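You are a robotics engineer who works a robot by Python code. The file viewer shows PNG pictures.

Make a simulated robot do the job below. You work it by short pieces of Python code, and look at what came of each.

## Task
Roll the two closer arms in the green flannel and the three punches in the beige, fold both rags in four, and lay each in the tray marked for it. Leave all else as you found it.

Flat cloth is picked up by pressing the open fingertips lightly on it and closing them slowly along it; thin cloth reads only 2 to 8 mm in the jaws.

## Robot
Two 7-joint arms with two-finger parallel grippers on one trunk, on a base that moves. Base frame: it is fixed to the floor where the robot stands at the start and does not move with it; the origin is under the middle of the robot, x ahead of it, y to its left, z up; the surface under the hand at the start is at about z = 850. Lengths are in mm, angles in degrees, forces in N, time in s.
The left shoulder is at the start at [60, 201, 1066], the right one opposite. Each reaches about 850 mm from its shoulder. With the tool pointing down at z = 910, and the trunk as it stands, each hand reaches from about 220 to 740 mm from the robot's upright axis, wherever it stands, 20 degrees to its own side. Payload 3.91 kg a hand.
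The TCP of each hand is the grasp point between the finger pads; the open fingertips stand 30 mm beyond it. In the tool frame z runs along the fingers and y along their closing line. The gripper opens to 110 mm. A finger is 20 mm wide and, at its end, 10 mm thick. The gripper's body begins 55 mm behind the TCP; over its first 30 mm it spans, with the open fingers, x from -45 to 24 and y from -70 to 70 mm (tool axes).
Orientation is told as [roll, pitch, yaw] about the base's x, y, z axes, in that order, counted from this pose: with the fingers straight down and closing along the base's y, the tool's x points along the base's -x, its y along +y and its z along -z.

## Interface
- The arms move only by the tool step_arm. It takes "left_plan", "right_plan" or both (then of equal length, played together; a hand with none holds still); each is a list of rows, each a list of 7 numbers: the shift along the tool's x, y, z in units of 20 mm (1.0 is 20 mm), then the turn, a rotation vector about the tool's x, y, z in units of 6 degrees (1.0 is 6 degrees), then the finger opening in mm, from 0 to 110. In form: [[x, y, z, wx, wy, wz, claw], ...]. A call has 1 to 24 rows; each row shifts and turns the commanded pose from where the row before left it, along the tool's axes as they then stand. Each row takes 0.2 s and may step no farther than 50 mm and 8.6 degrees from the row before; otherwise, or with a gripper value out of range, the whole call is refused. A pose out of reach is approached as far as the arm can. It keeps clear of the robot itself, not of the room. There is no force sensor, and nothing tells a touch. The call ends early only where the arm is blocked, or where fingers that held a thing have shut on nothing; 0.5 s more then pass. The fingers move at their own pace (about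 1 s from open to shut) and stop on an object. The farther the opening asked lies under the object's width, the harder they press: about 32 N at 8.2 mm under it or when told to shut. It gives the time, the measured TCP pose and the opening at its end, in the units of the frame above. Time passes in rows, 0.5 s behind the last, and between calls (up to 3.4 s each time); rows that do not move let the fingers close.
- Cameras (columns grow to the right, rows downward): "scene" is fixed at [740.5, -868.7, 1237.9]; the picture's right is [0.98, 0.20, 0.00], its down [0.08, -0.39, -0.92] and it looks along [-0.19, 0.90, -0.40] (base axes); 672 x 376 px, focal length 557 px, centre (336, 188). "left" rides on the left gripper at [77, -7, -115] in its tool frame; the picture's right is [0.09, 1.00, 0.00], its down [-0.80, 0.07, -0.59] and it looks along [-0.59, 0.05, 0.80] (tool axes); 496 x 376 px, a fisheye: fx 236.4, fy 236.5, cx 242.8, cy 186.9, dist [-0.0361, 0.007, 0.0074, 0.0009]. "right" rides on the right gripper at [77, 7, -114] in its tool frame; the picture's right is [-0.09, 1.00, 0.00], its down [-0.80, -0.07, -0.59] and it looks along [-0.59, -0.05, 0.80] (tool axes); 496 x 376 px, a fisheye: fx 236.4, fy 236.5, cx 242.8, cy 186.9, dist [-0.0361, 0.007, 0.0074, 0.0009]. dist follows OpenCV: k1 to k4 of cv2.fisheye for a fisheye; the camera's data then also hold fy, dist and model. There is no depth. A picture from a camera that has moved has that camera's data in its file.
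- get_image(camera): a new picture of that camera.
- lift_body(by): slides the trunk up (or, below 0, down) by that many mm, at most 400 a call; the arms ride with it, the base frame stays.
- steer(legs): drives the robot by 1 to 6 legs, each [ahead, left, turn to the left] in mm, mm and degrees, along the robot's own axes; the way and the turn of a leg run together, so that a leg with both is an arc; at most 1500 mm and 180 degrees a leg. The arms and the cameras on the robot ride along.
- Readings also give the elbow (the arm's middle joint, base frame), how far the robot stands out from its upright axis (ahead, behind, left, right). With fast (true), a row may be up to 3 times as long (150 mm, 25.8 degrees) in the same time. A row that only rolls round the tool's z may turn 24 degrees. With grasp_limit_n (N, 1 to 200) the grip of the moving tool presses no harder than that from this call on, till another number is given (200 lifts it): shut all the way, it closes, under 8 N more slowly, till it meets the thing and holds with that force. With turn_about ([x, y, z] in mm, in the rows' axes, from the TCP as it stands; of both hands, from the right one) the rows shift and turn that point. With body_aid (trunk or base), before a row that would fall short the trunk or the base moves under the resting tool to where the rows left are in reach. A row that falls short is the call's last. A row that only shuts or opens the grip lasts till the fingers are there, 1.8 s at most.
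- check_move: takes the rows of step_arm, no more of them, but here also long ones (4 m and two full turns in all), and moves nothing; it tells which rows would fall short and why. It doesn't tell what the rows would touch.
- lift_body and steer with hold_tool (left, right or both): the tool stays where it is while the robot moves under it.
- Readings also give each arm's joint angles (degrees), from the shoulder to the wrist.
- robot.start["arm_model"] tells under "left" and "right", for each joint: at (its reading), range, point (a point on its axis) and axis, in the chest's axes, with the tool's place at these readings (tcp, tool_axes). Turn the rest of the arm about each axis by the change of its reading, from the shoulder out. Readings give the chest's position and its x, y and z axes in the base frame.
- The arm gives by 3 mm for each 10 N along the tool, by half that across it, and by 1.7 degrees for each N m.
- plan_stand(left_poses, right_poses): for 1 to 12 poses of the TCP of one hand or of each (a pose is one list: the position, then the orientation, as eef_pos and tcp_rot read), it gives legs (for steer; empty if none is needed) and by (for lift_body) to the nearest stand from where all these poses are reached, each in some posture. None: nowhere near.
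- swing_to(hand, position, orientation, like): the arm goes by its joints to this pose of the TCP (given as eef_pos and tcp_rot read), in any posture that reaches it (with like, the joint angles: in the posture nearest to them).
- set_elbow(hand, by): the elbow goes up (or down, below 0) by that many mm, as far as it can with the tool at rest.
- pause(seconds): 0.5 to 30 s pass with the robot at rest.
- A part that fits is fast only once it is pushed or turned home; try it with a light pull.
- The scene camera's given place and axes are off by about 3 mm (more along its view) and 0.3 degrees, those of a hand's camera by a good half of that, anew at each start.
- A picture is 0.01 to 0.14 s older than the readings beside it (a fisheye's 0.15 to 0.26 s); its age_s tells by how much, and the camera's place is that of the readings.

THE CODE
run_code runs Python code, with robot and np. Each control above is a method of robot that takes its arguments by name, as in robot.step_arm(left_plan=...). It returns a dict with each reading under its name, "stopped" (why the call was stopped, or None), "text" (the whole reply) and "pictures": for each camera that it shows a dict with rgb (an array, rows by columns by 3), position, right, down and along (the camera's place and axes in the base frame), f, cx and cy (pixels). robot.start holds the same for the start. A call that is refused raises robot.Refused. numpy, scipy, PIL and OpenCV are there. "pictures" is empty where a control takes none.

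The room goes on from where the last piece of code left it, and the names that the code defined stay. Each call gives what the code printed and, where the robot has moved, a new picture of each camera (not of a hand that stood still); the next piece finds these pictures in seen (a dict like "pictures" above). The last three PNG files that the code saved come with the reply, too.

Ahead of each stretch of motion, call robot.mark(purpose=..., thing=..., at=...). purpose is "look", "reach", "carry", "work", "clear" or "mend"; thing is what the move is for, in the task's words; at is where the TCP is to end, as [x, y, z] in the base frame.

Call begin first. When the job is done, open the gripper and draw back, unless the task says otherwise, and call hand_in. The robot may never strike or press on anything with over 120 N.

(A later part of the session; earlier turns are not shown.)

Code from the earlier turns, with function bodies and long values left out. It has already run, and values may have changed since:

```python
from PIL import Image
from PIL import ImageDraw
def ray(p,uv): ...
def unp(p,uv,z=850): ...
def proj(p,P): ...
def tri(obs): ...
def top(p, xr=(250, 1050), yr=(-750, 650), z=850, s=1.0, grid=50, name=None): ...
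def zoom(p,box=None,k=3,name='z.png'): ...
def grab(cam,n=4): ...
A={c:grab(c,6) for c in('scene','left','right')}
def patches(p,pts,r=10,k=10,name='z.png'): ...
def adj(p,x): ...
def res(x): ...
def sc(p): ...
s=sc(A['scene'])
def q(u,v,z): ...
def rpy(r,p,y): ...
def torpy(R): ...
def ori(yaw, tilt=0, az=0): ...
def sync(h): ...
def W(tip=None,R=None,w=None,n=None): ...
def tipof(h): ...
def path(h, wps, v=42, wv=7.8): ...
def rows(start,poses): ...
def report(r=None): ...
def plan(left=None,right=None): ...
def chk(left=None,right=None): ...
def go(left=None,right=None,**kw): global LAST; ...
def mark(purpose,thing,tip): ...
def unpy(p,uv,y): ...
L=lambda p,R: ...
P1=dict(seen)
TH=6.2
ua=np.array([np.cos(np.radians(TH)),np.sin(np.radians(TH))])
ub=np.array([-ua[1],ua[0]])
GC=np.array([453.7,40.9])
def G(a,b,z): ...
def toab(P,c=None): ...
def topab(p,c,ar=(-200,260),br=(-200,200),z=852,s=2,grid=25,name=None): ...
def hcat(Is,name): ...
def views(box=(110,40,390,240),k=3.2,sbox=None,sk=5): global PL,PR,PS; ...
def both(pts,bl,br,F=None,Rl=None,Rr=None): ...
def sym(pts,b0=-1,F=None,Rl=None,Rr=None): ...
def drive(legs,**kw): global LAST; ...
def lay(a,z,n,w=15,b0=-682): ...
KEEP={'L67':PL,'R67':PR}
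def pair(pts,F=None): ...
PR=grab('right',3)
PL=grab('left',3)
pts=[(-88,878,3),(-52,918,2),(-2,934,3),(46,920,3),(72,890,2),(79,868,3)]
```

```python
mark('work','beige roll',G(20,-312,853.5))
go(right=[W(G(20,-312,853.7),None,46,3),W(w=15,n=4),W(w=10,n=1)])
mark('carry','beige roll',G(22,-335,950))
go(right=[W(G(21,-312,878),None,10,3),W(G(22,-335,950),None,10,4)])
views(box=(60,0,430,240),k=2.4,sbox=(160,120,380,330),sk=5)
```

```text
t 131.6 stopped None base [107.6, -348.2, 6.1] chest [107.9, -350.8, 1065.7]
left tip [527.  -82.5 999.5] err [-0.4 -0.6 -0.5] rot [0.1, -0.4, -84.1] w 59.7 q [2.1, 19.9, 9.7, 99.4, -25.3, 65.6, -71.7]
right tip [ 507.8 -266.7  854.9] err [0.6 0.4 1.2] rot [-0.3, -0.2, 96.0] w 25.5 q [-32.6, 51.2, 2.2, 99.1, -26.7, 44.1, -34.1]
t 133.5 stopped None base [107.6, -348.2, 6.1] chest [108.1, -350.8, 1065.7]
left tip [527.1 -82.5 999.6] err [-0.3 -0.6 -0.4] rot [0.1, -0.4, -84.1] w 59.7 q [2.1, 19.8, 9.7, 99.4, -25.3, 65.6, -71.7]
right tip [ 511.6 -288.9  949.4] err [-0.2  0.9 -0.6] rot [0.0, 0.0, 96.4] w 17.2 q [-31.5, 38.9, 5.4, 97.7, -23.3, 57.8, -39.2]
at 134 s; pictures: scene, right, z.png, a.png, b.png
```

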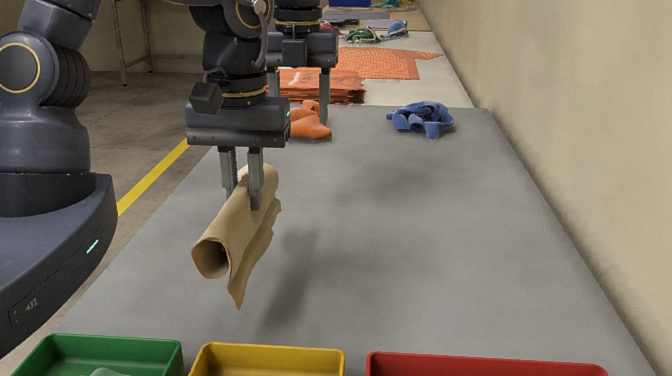

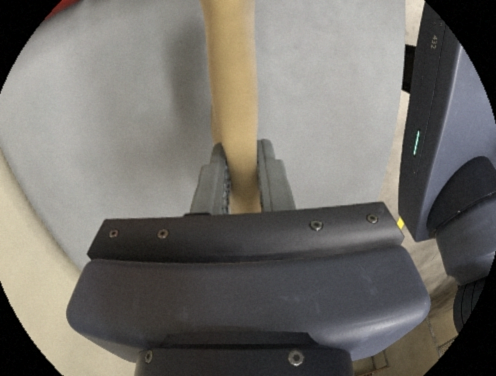

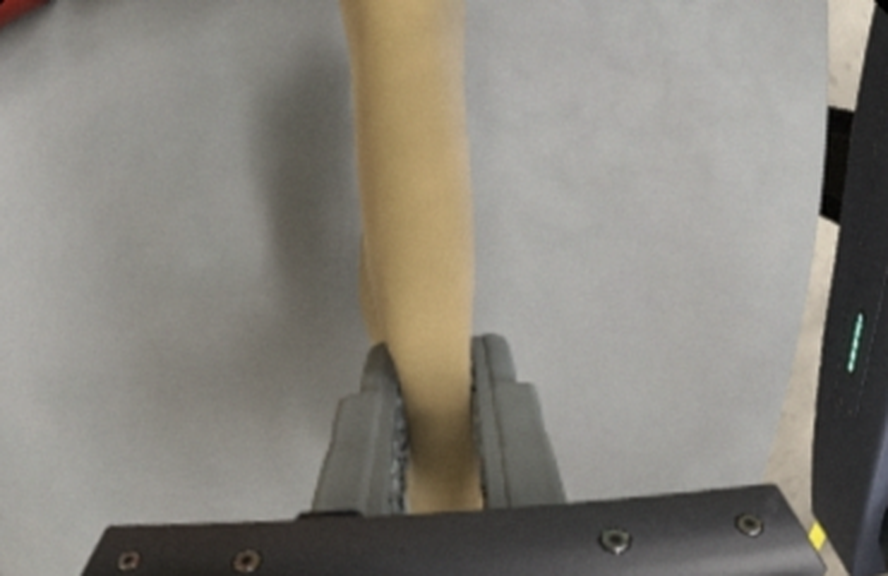

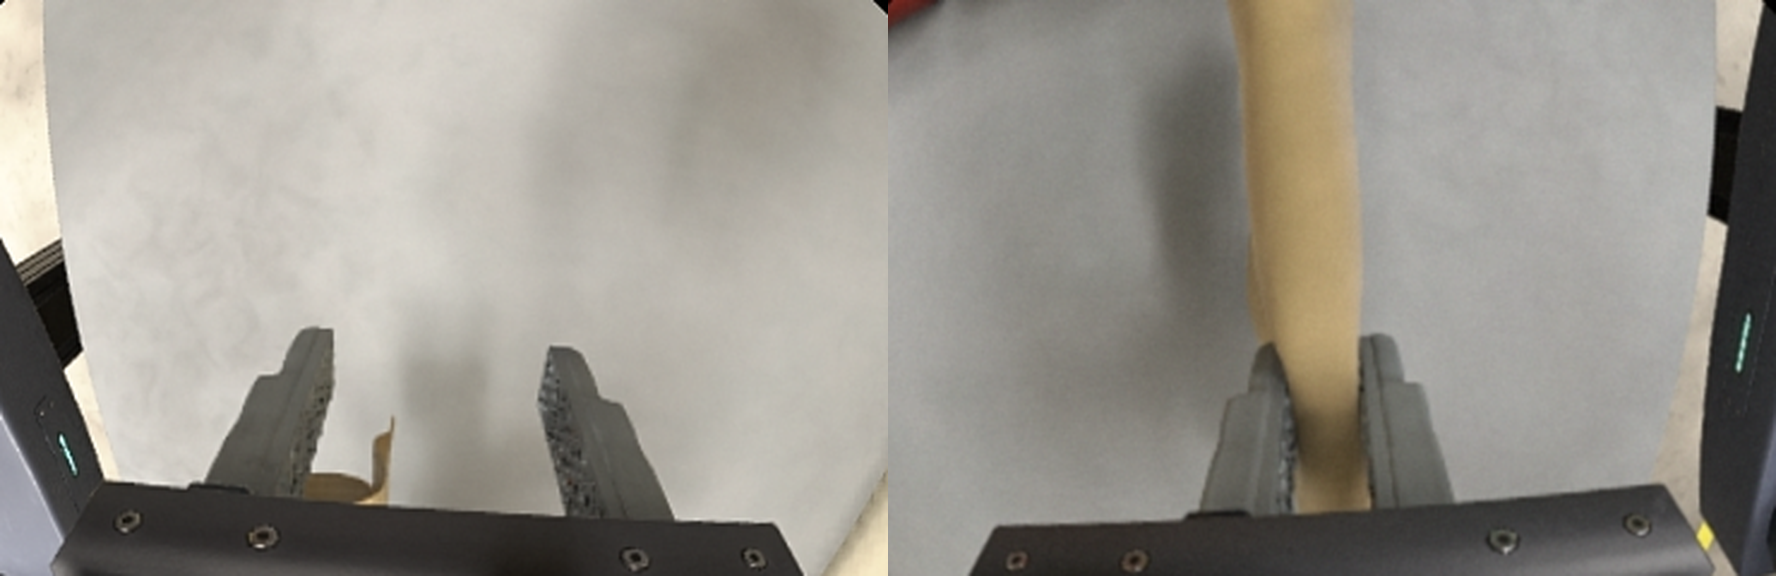

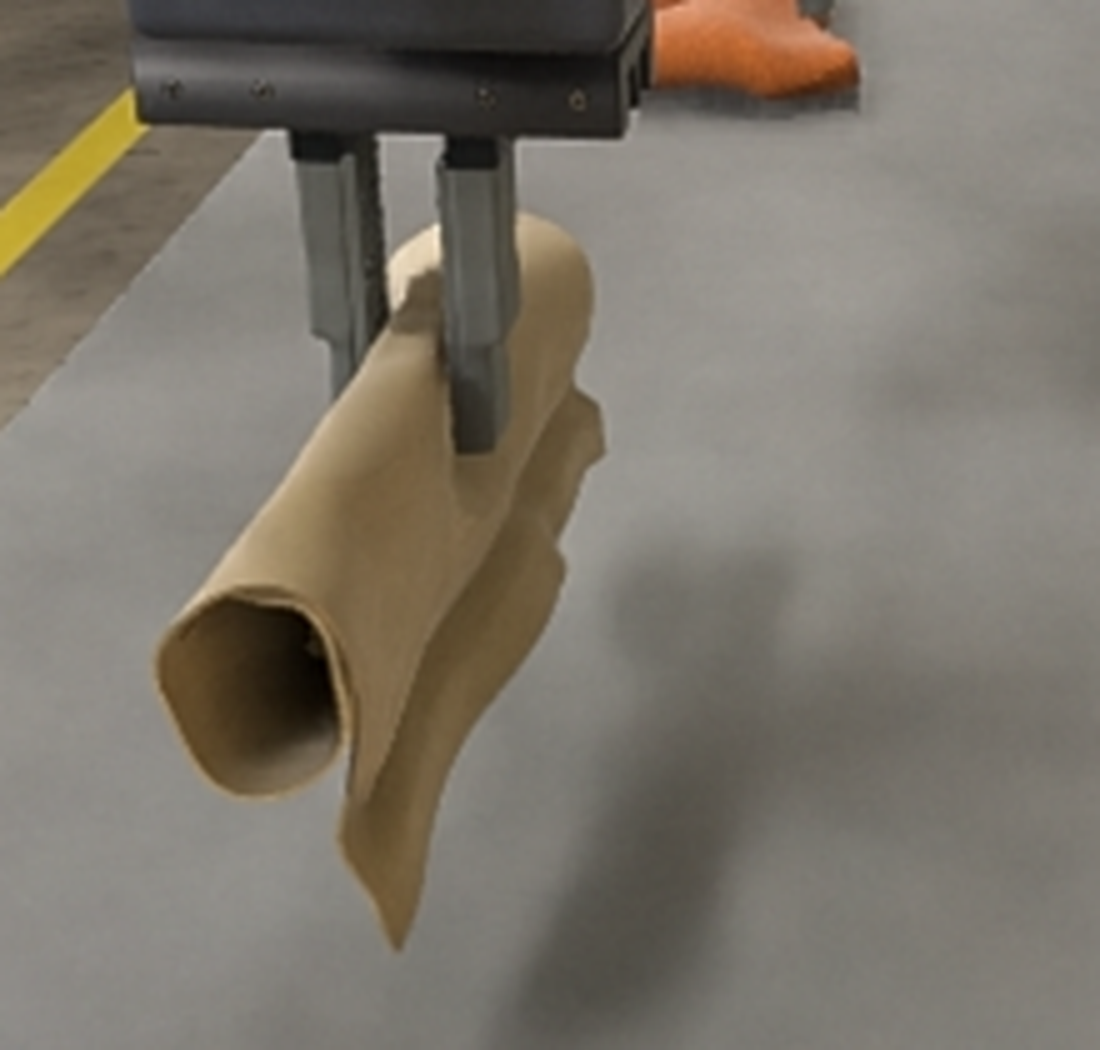

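```python
mv=dict(right=[W(G(22,-420,966),None,0,3),W(G(20,-660,962),None,0,7),W(G(22,-672,930),None,0,2),W(G(34,-672,912),None,0,2),W(G(62,-672,900),None,0,2),W(G(92,-672,884),None,0,3),W(G(106,-672,870),None,0,2)])
r=chk(**mv)
mark('carry','beige roll',G(106,-672,870))
go(**mv)
views(box=(60,0,430,240),k=2.4)
```

```text
21 rows: every row is in reach
t 139.1 stopped None base [107.6, -348.2, 6.1] chest [108.1, -351.7, 1065.8]
left tip [527.  -83.3 999.8] err [-0.4 -1.5 -0.2] rot [0.2, -0.3, -84.1] w 59.7 q [2.1, 19.8, 9.7, 99.4, -25.3, 65.6, -71.7]
right tip [ 632.1 -615.8  871.2] err [ 0.4 -0.1  1.2] rot [0.0, -0.1, 96.4] w 17.2 q [9.3, 36.1, -4.6, 92.4, -22.3, 49.1, -88.8]
at 139 s; pictures: scene, right, z.png, a.png
```

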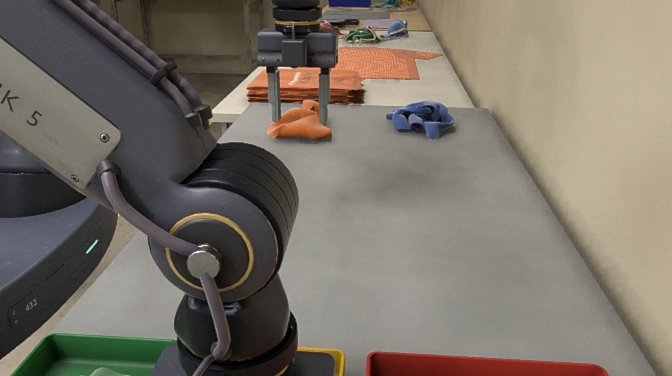

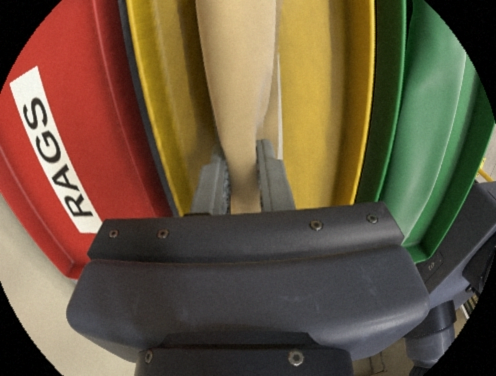

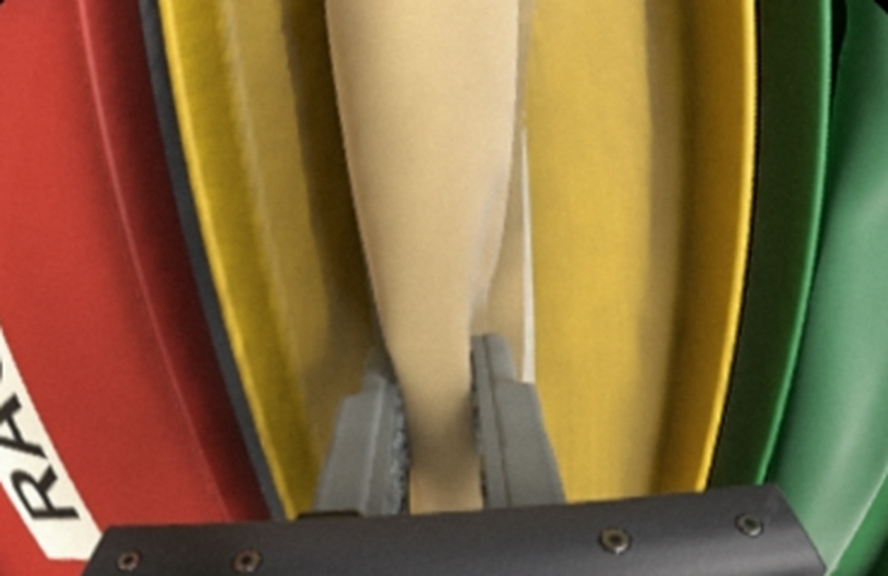

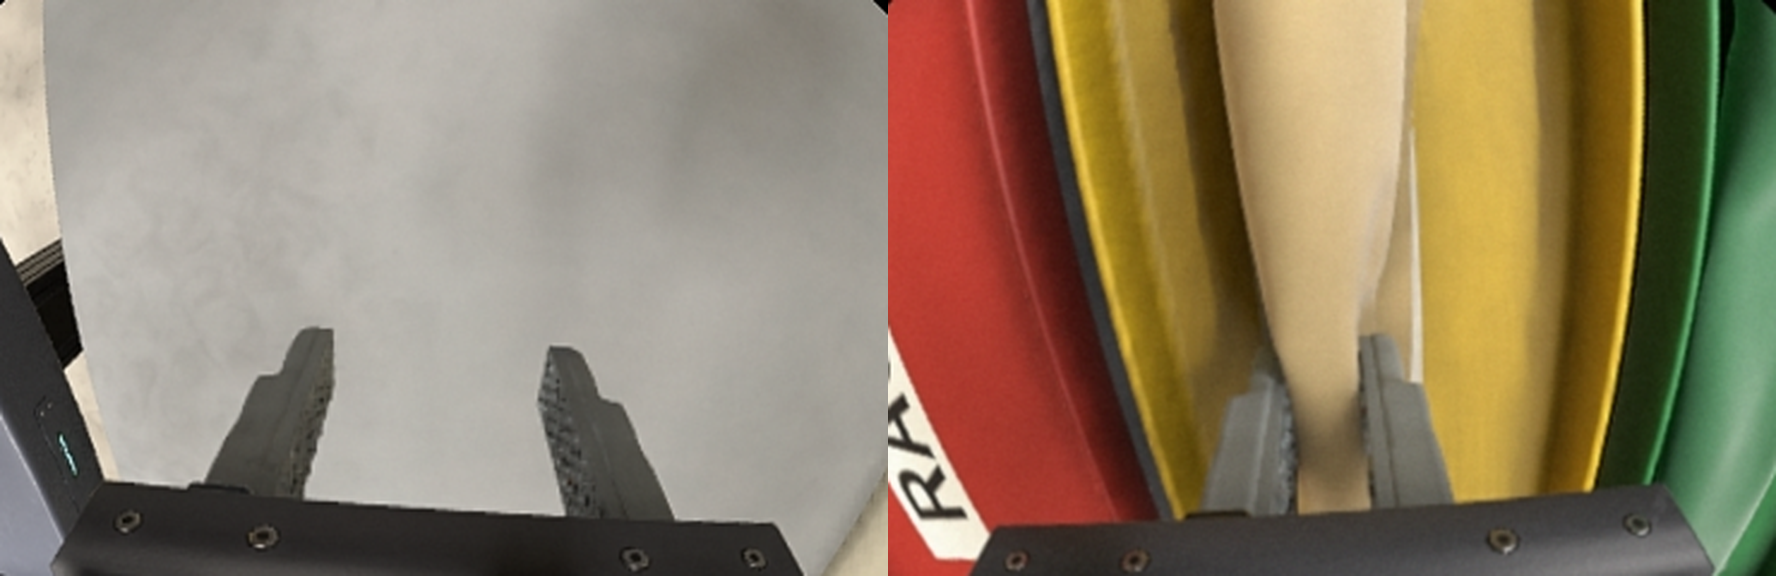

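```python
mark('clear','beige roll',G(100,-640,960))
go(right=[W(G(106,-672,867),None,17,2),W(G(106,-672,862),None,32,3),W(G(106,-672,862),None,52,3),W(G(106,-672,864),None,56,1),W(G(105,-670,915),None,56,3),W(G(95,-650,965),None,56,2)])
views(box=(60,0,430,240),k=2.4,sbox=(0,280,400,376),sk=4)
```

```text
t 142.4 stopped None base [107.6, -348.2, 6.1] chest [108.1, -351.6, 1065.7]
left tip [527.2 -83.2 999.7] err [-0.2 -1.3 -0.3] rot [0.1, -0.3, -84.1] w 59.7 q [2.1, 19.9, 9.7, 99.3, -25.3, 65.6, -71.7]
right tip [ 618.3 -594.7  965.2] err [-0.   0.3  0.2] rot [0.0, -0.1, 96.4] w 56.2 q [4.1, 25.7, -2.5, 91.9, -21.3, 61.8, -86.4]
at 142 s; pictures: scene, right, z.png, a.png, b.png
```

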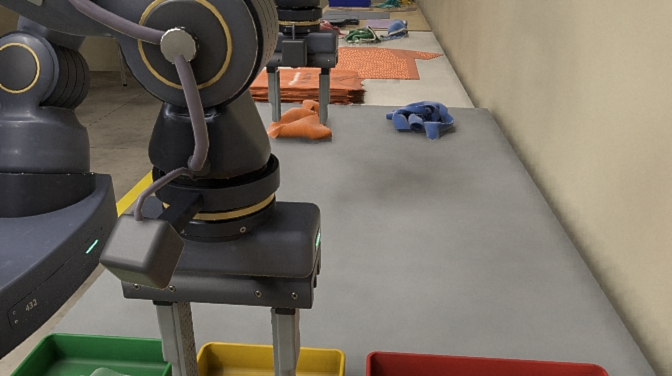

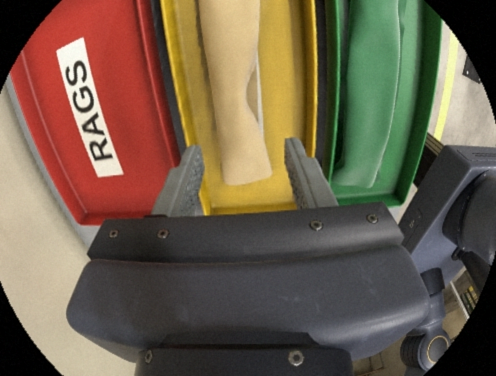

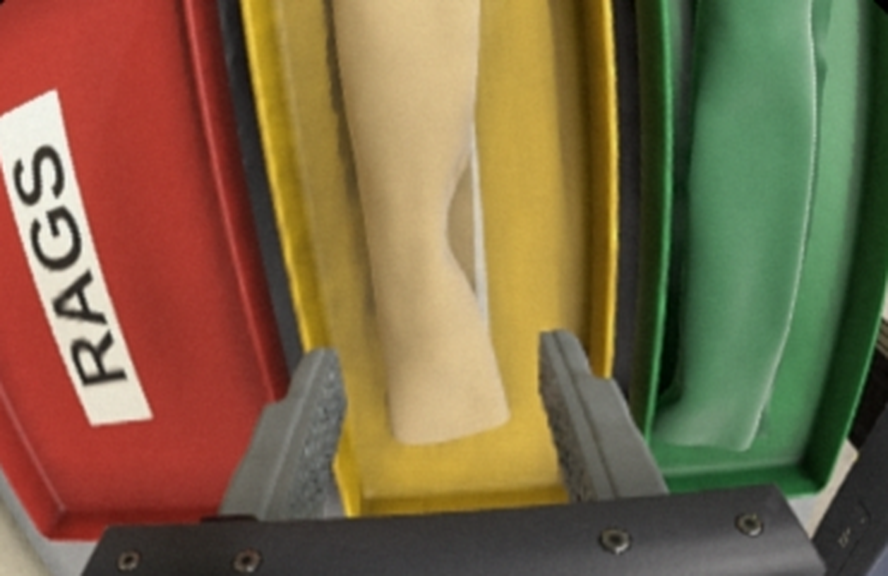

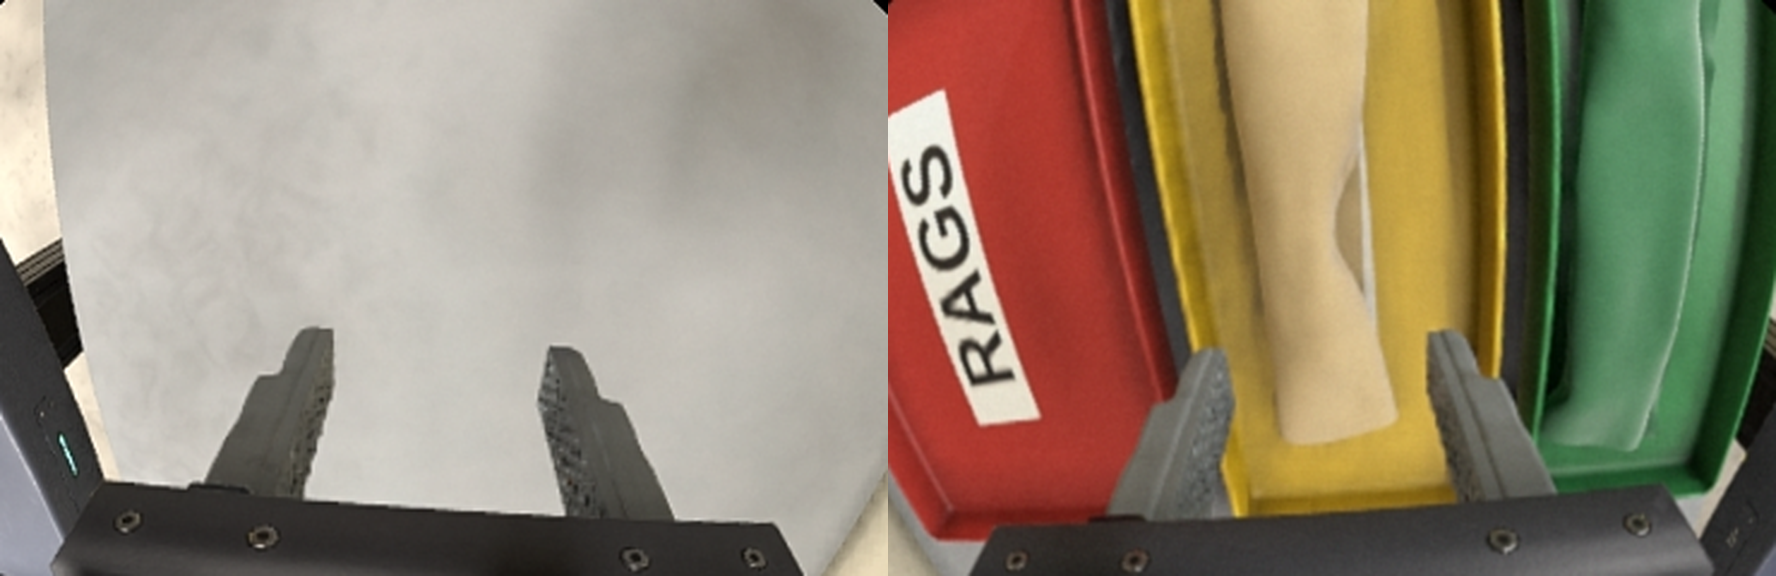

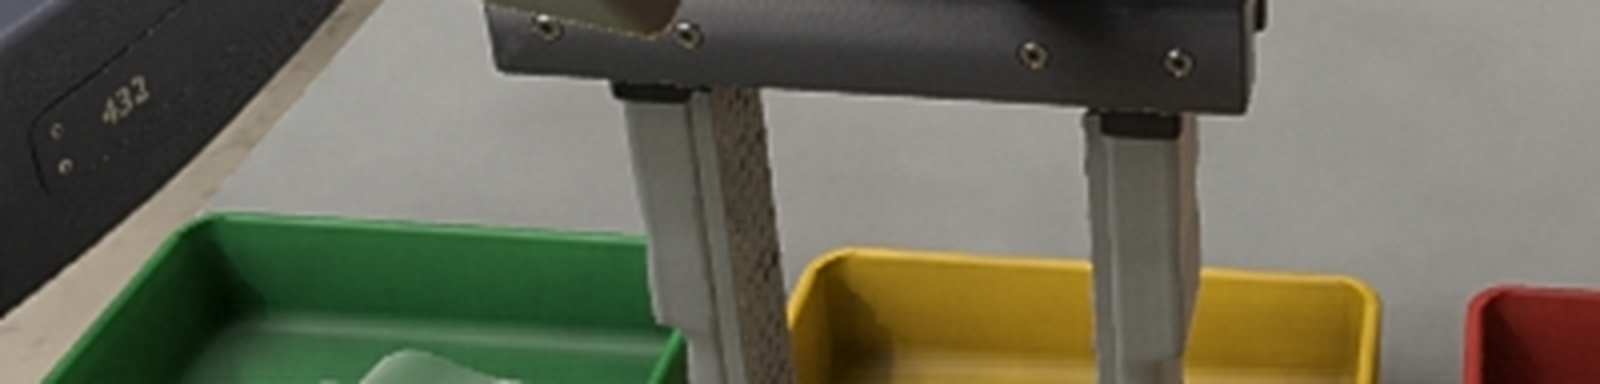

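```python
KEEP['R142']=PR
hcat([zoom(A['left'],(322,45,447,165),7,'/tmp/z.png'),zoom(P1['left'],(298,20,430,140),7,'/tmp/z.png')],'a.png')
hcat([topab(A['left'],GC,(-120,130),(190,460),z=870,s=3.3,grid=25),topab(P1['left'],GC,(-120,130),(190,460),z=870,s=3.3,grid=25)],'b.png')
hcat([zoom(A['right'],(440,185,496,250),10,'/tmp/z.png'),zoom(P1['right'],(435,180,496,250),10,'/tmp/z.png')],'c.png')
```

```text
at 142 s; pictures: b.png, z.png, c.png
```

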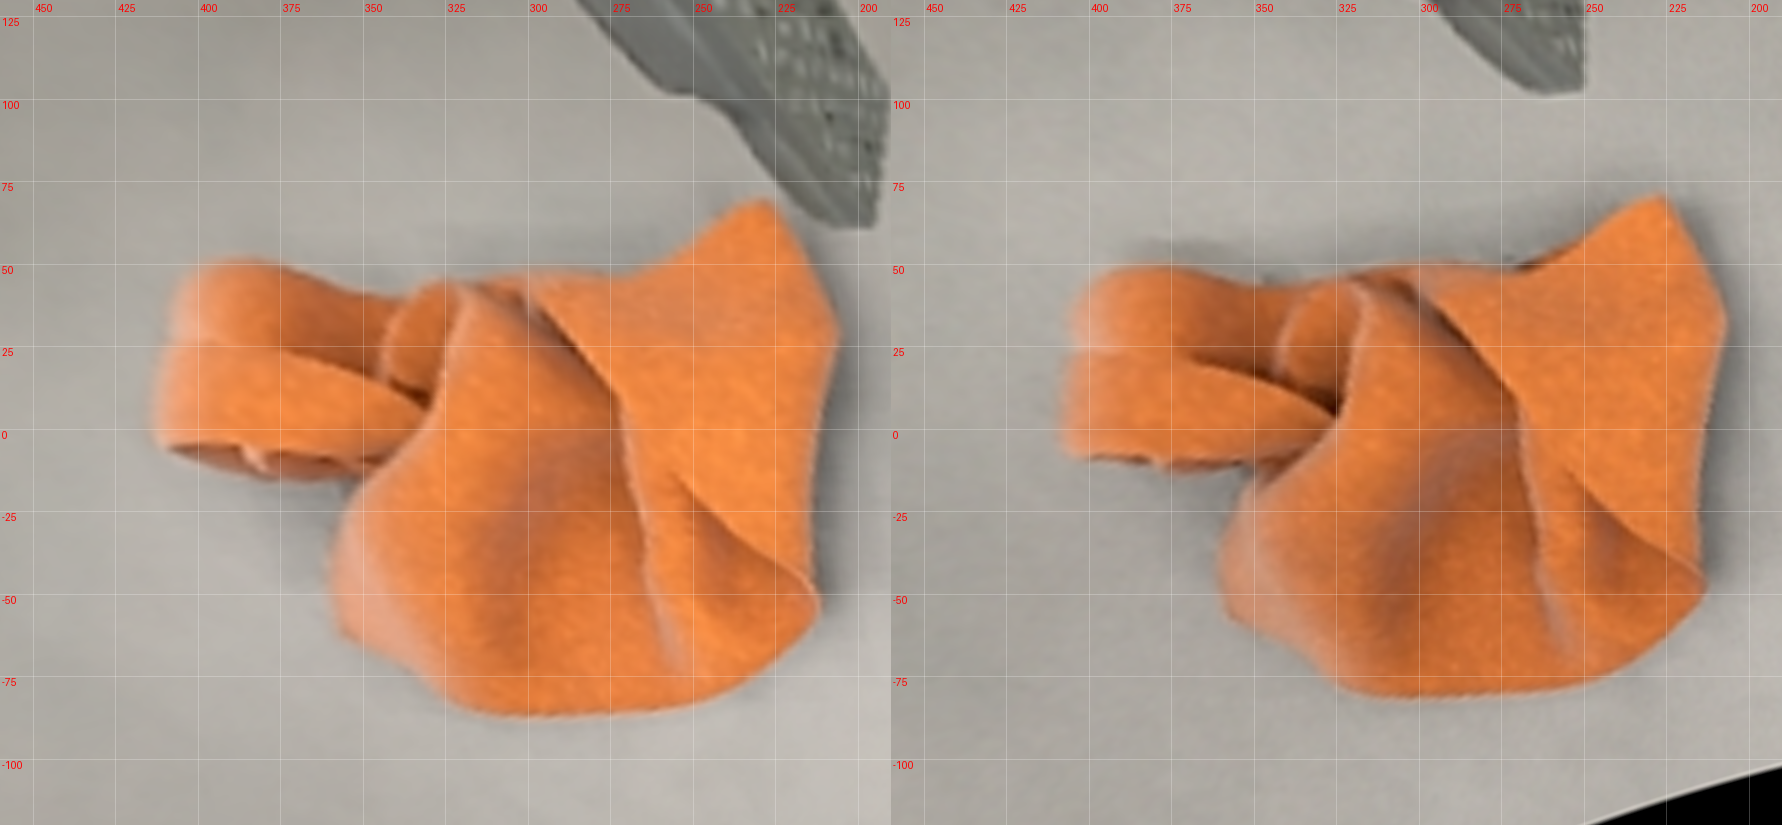

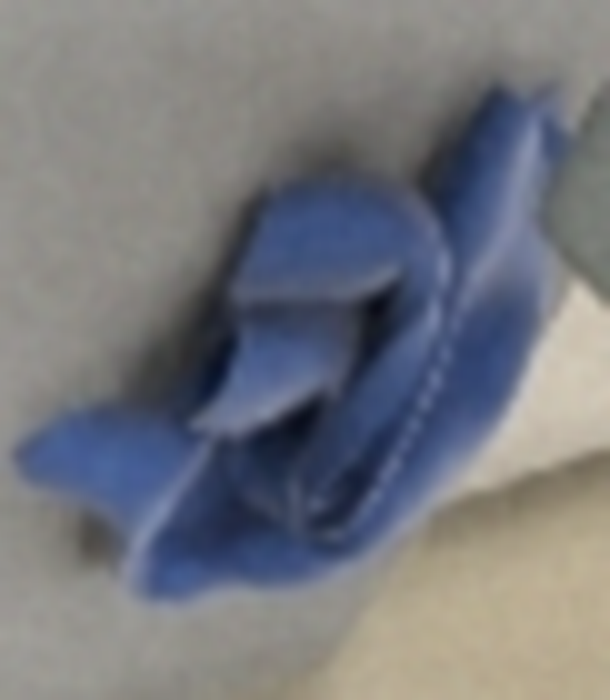

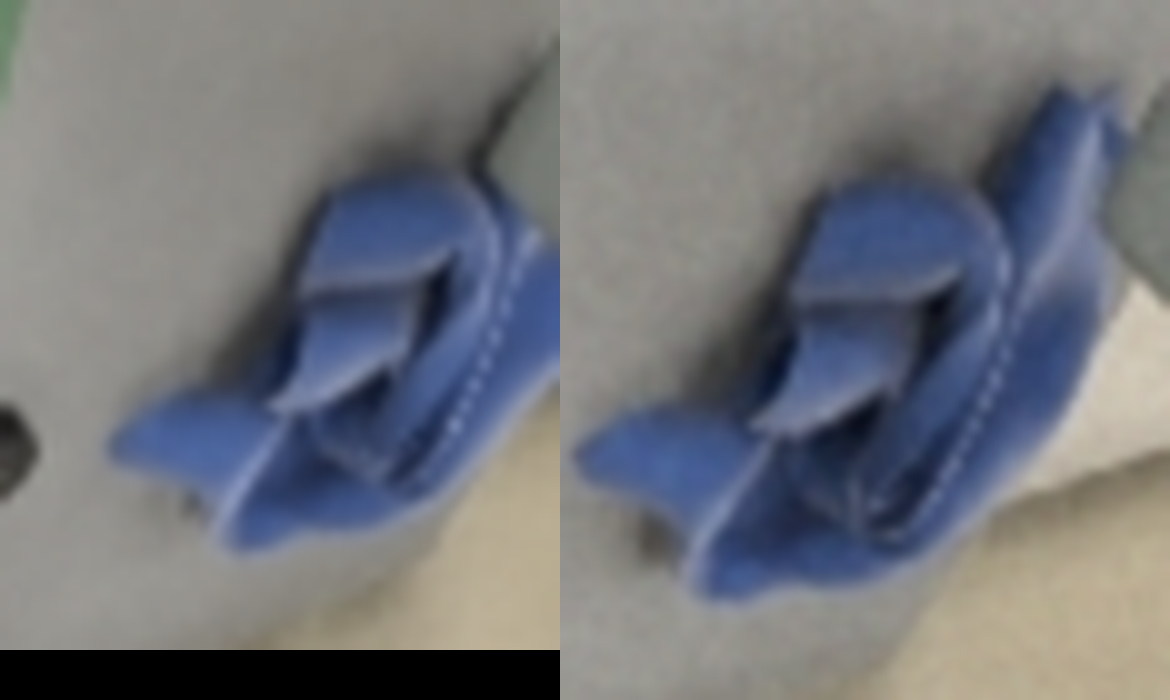

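```python
mark('reach','rags',G(60,340,1000))
drive([[0,470,0]])
PL=grab('left',5);PR=grab('right',3);PS=sc(grab('scene',5)); KEEP['Lrag']=PL; KEEP['Rrag']=PR
zoom(PL,(100,30,496,250),4.4,'a.png')
```

```text
t 145.3 stopped None base [54.4, 117.4, 6.2] chest [57.9, 113.8, 1065.7]
left tip [477.  381.9 999.9] err [0. 0. 0.] rot [0.1, -0.3, -84.1] w 59.7 q [2.1, 19.8, 9.7, 99.4, -25.3, 65.6, -71.7]
right tip [ 568.2 -130.1  965. ] err [0. 0. 0.] rot [0.0, -0.2, 96.3] w 56.2 q [4.1, 25.8, -2.5, 91.8, -21.3, 61.8, -86.5]
base ab [-385.61179851  115.21975026]
at 145 s; pictures: scene, right, left, a.png
```

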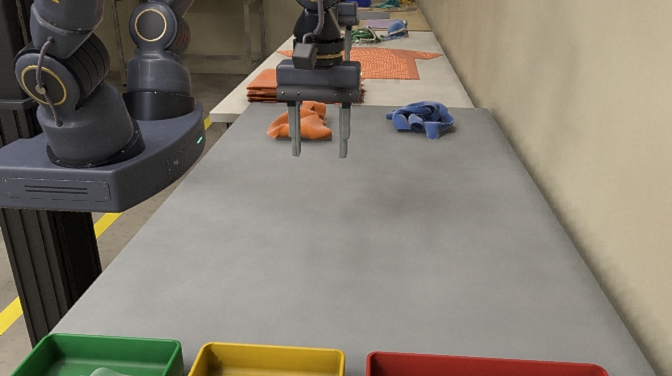

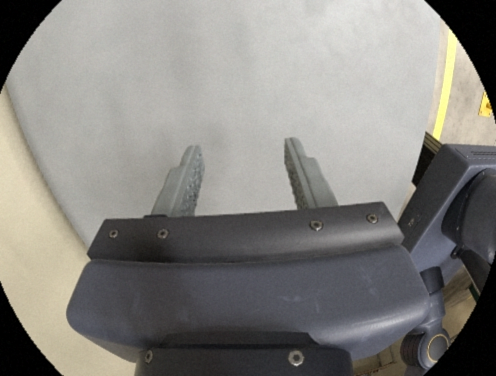

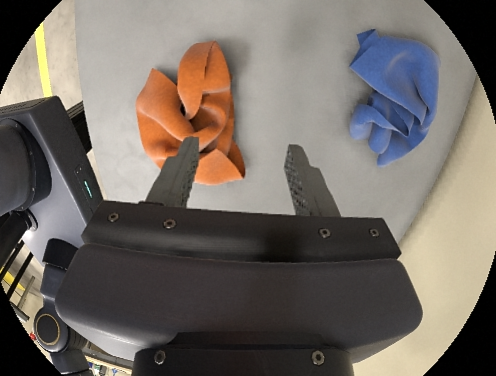

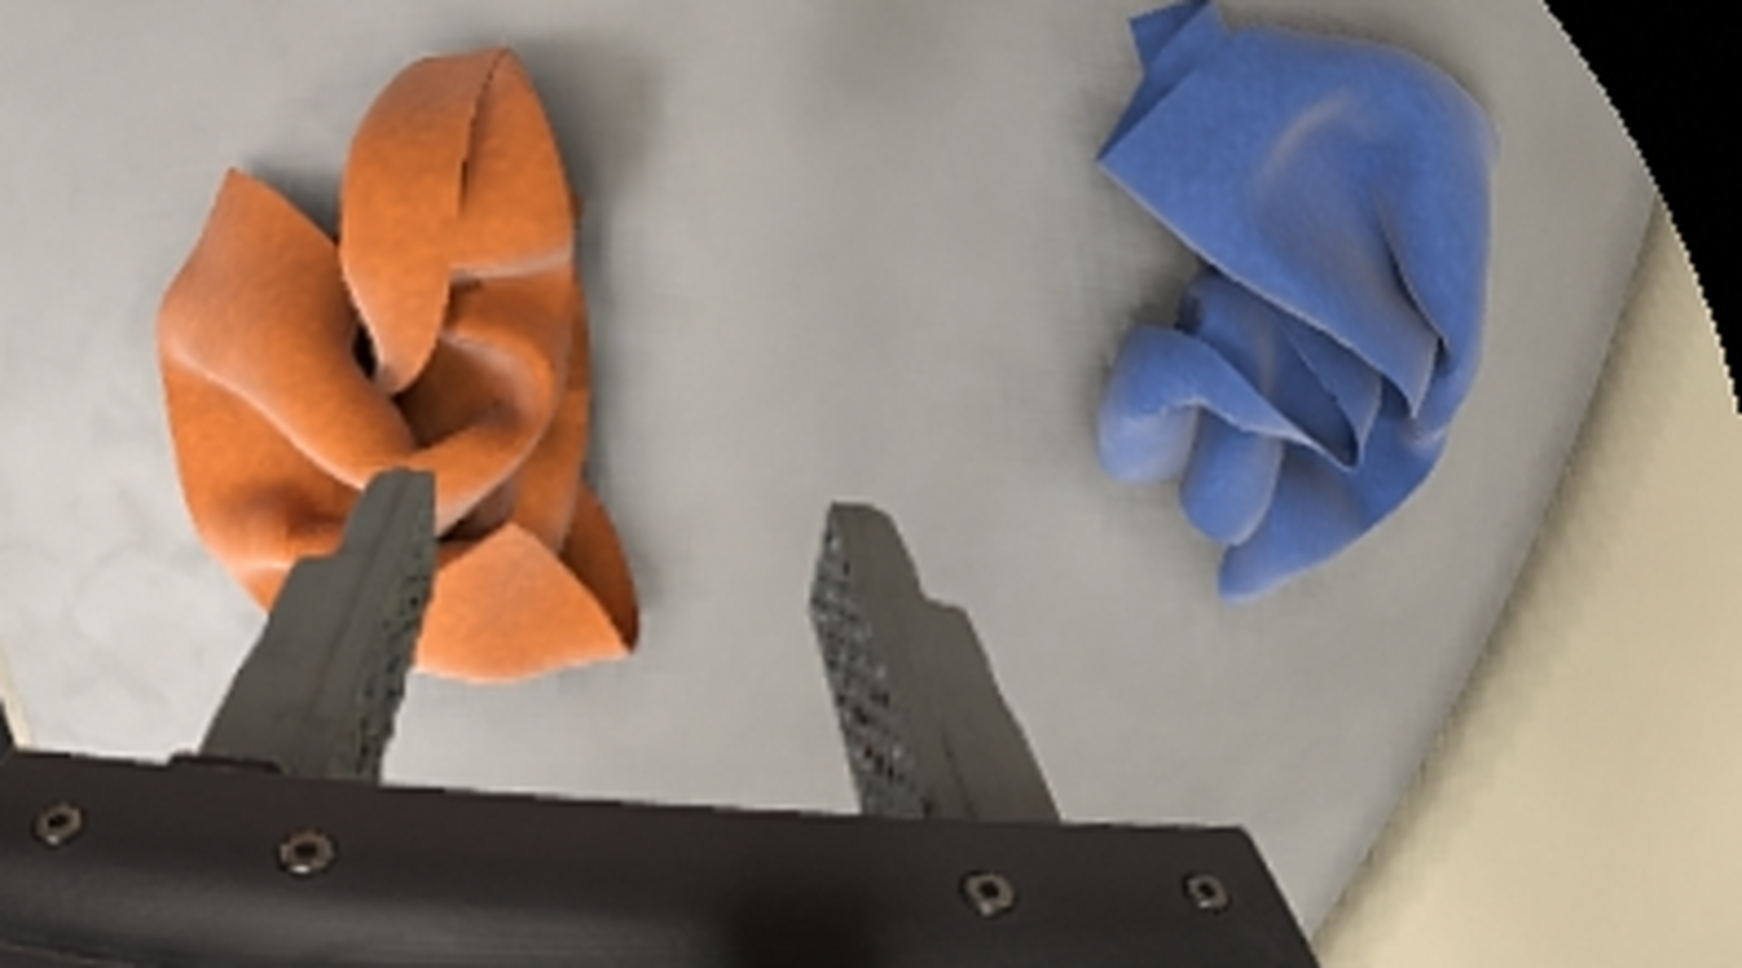

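```python
def tab(P): return np.r_[toab(P),P[2]].round(1)
def epi(p1,uv,p2,box,k,zs=range(850,931,10),name=None,I=None):
    I=I or zoom(p2,box,k,'/tmp/z.png'); d=ImageDraw.Draw(I)
    for z in zs:
        u,v=proj(p2,unp(p1,uv,z)); x=(u-box[0]+.5)*k; y=(v-box[1]+.5)*k
        d.ellipse([x-2,y-2,x+2,y+2],fill=(0,255,255)); d.text((x+4,y-4),str(z),fill=(0,0,0))
    return I
def zoom(p,box=None,k=3,name=None):
    im=Image.fromarray(p['rgb'])
    if box: im=im.crop(box)
    im=im.resize((int(im.width*k),int(im.height*k)),Image.LANCZOS)
    if name and not name.startswith('/tmp'): im.save(name)
    return im
uv=(216.5,148.7)
hcat([epi(PL,uv,A['left'],(322,45,447,165),7),epi(PL,uv,s,(260,90,340,150),11)],'a.png')
for o in([(PL,uv),(s,(317,114))],[(PL,uv),(A['left'],(381,141))],[(PL,(243.5,178)),(s,(331,132))],[(PL,(243.5,178)),(A['left'],(343,153))]):
    X_,e=tri(o); print(tab(X_),e)
zoom(PL,(125,30,265,195),7,'b.png')
```

```text
[ 32.7 281.3 892.8] [array([-0.2, -0. ]), array([0.1, 0. ])]
[ 33.4 281.3 893.1] [array([0.4, 0.2]), array([ 0.1, -0.3])]
[ 70.3 225.1 869.3] [array([-0.1, -0. ]), array([ 0.1, -0. ])]
[ 68.6 229.4 874.1] [array([-1. , -0.6]), array([-0.4,  0.9])]
at 145 s; pictures: a.png, b.png
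```

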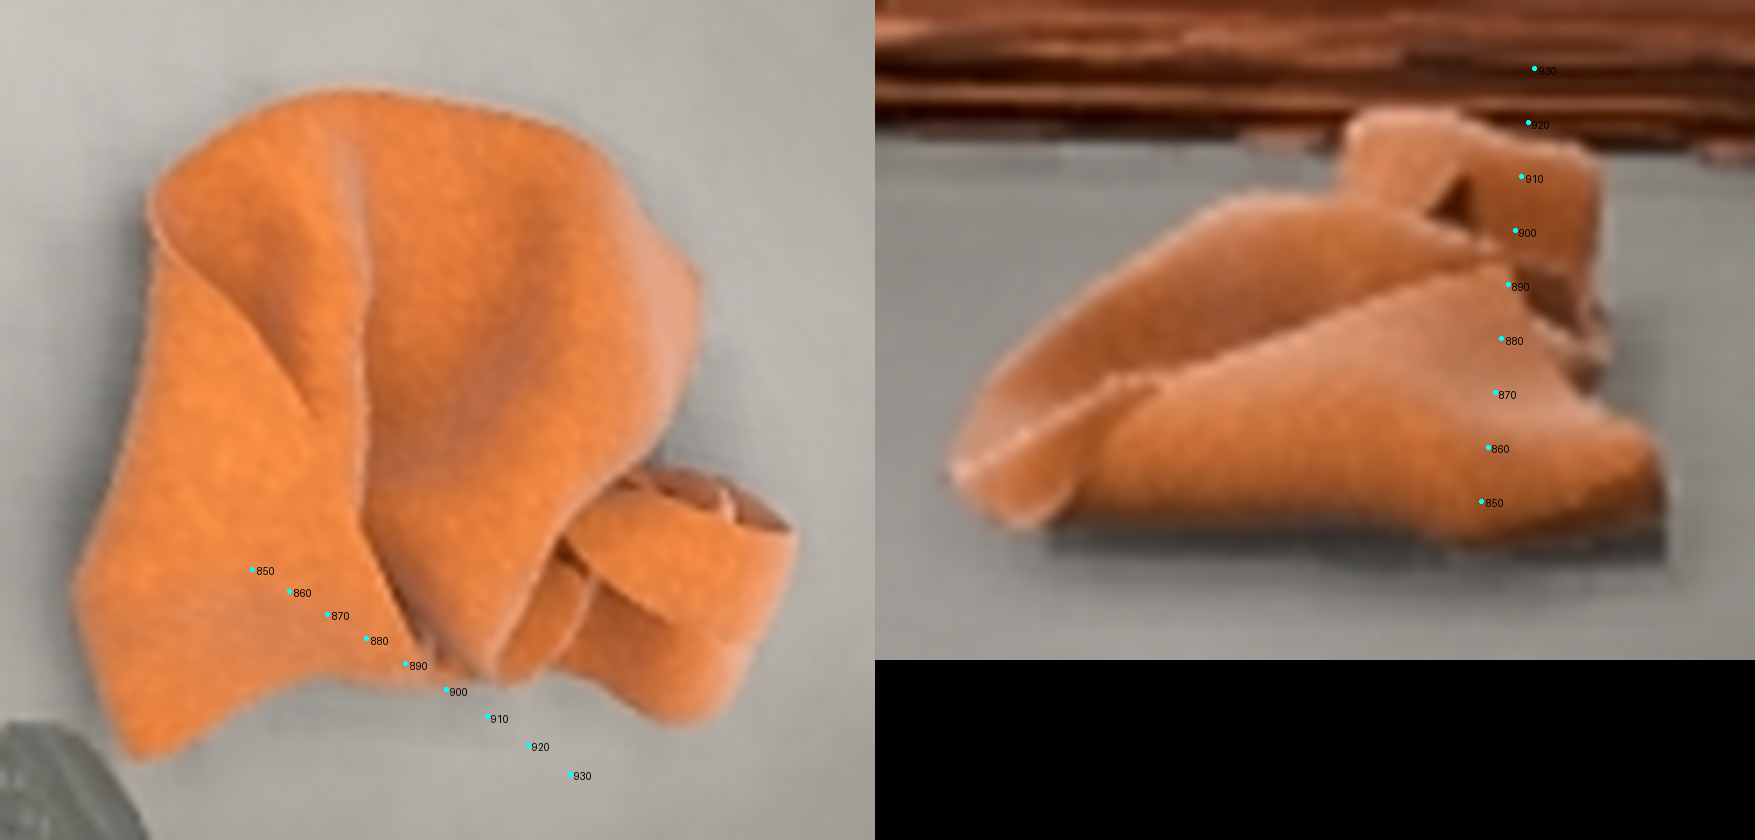

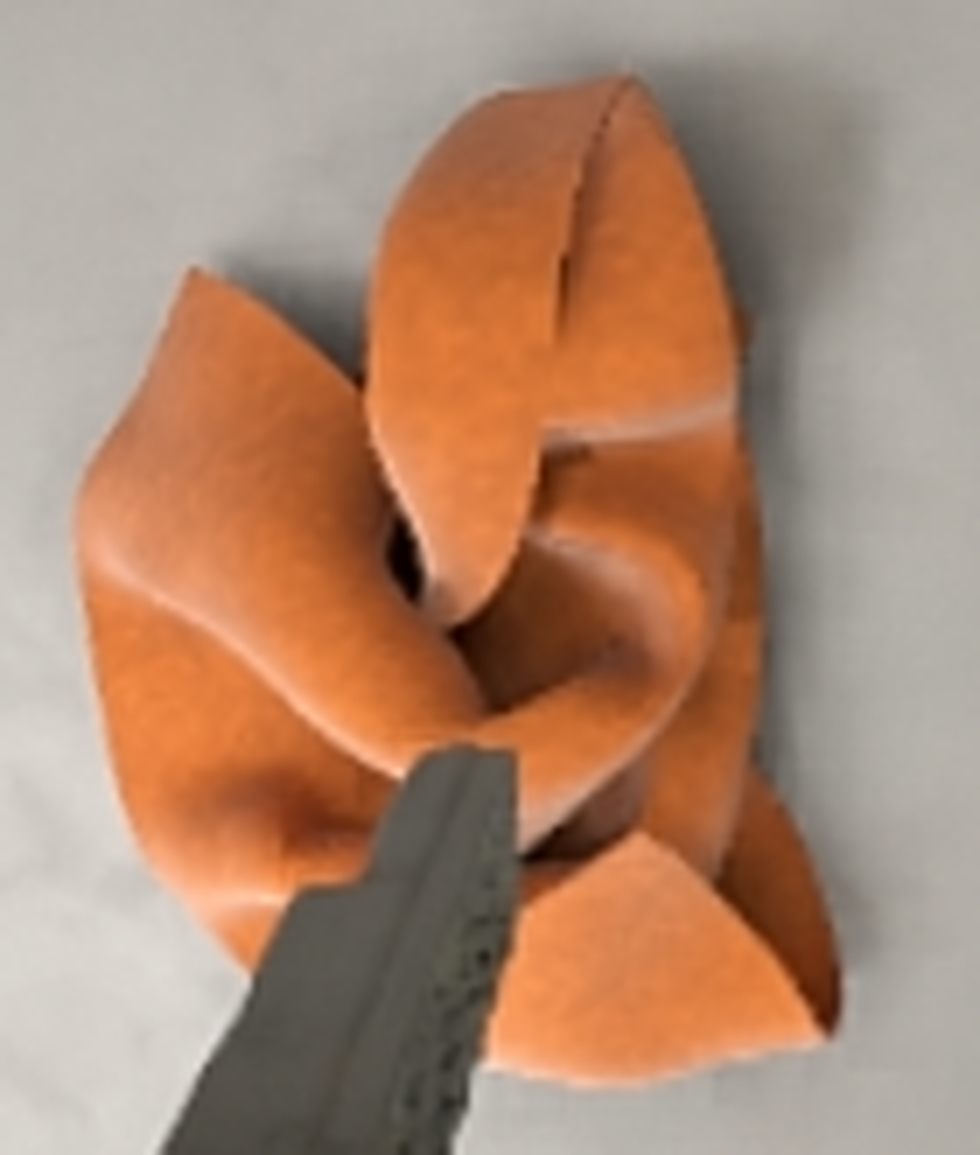

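```python
def vec(da,db,dz): return np.r_[da*ua+db*ub,dz]
Rg=ori(TH-45,45,225+TH); tg=G(26,264,881); d=Rg[:,2]
mv=dict(left=[W(tg-45*d,Rg,27,10)])
chk(left=mv['left']+[W(tg)])
mark('reach','orange rag',tg)
go(**mv)
def overlay(p,pts,box,k,I=None,col=(0,255,255)):
    I=I or zoom(p,box,k); dr=ImageDraw.Draw(I)
    for P in pts:
        u,v=proj(p,P); x=(u-box[0]+.5)*k; y=(v-box[1]+.5)*k; dr.ellipse([x-3,y-3,x+3,y+3],fill=col)
    return I
def fingers(tip,R,w):
    return [tip+sy*w/2*R[:,1]+sx*10*R[:,0]-bz*R[:,2] for sy in(-1,1) for sx in(-1,1) for bz in(0,10,20)]
PL=grab('left',3)
overlay(PL,fingers(tg,Rg,27),(120,20,380,230),5).save('a.png')
```

```text
12 rows: every row is in reach
t 148.3 stopped None base [54.4, 117.3, 6.2] chest [58.2, 114.1, 1065.7]
left tip [469.9 332.3 911.9] err [-1.   1.3 -0.9] rot [-45.1, 0.0, -39.0] w 27.4 q [12.5, 47.2, 5.5, 79.8, 5.1, 85.3, -49.1]
right tip [ 568.1 -129.7  965.1] err [-0.1  0.4  0.1] rot [0.0, -0.2, 96.3] w 56.2 q [4.1, 25.7, -2.5, 91.9, -21.3, 61.8, -86.5]
at 148 s; pictures: scene, left, a.png
```

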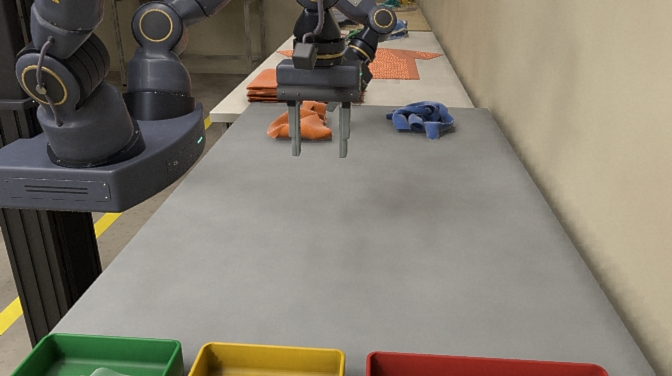

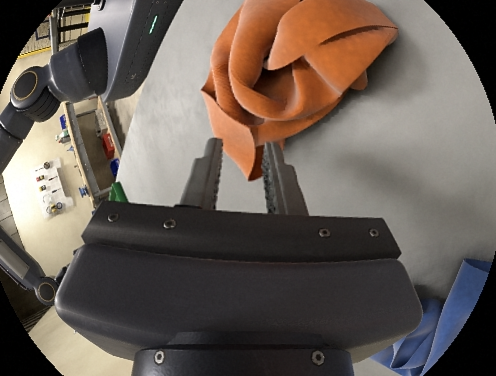

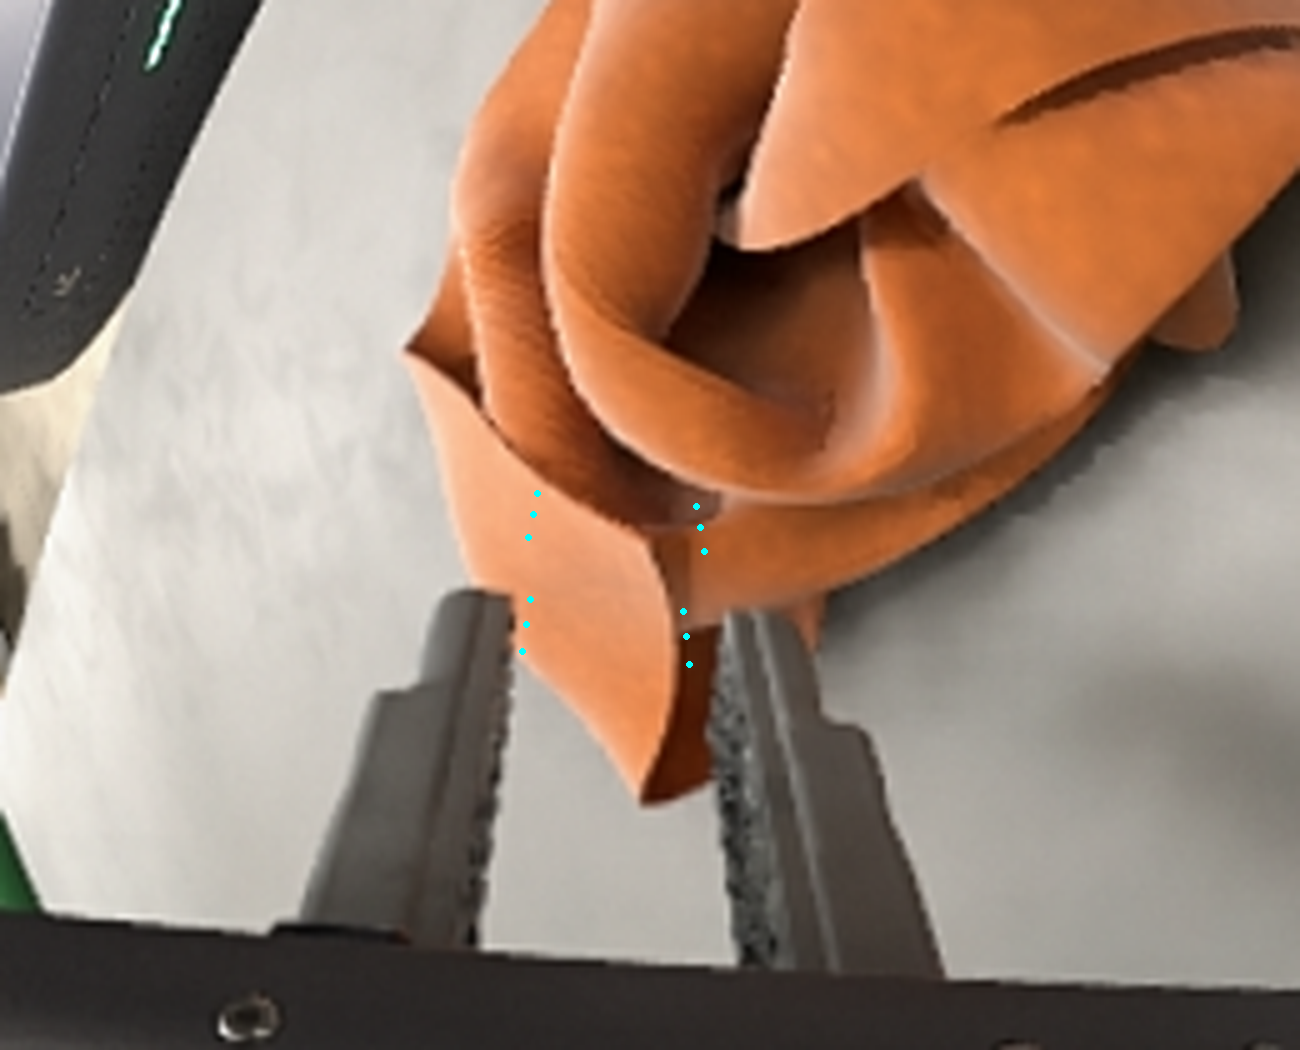

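```python
sync('left')
tg2=tg+3.2*Rg[:,1]+1*d
go(left=[W(tg2-25*d,None,27,2),W(tg2,None,27,3),W(w=0,n=3),W(n=1)])
PL=grab('left',2); zoom(PL,(120,20,380,230),5,'a.png')
```

```text
t 156.0 stopped None base [54.4, 117.3, 6.2] chest [58.2, 114.1, 1065.7]
left tip [452.4 307.  879. ] err [ 0.4 -0.4  1. ] rot [-44.8, -0.1, -38.6] w 2.5 q [12.1, 48.5, 5.7, 86.4, 5.4, 76.8, -49.1]
right tip [ 568.1 -129.8  965.1] err [-0.1  0.3  0.1] rot [0.0, -0.2, 96.3] w 56.2 q [4.1, 25.7, -2.5, 91.9, -21.3, 61.8, -86.5]
at 156 s; pictures: scene, left, a.png
```

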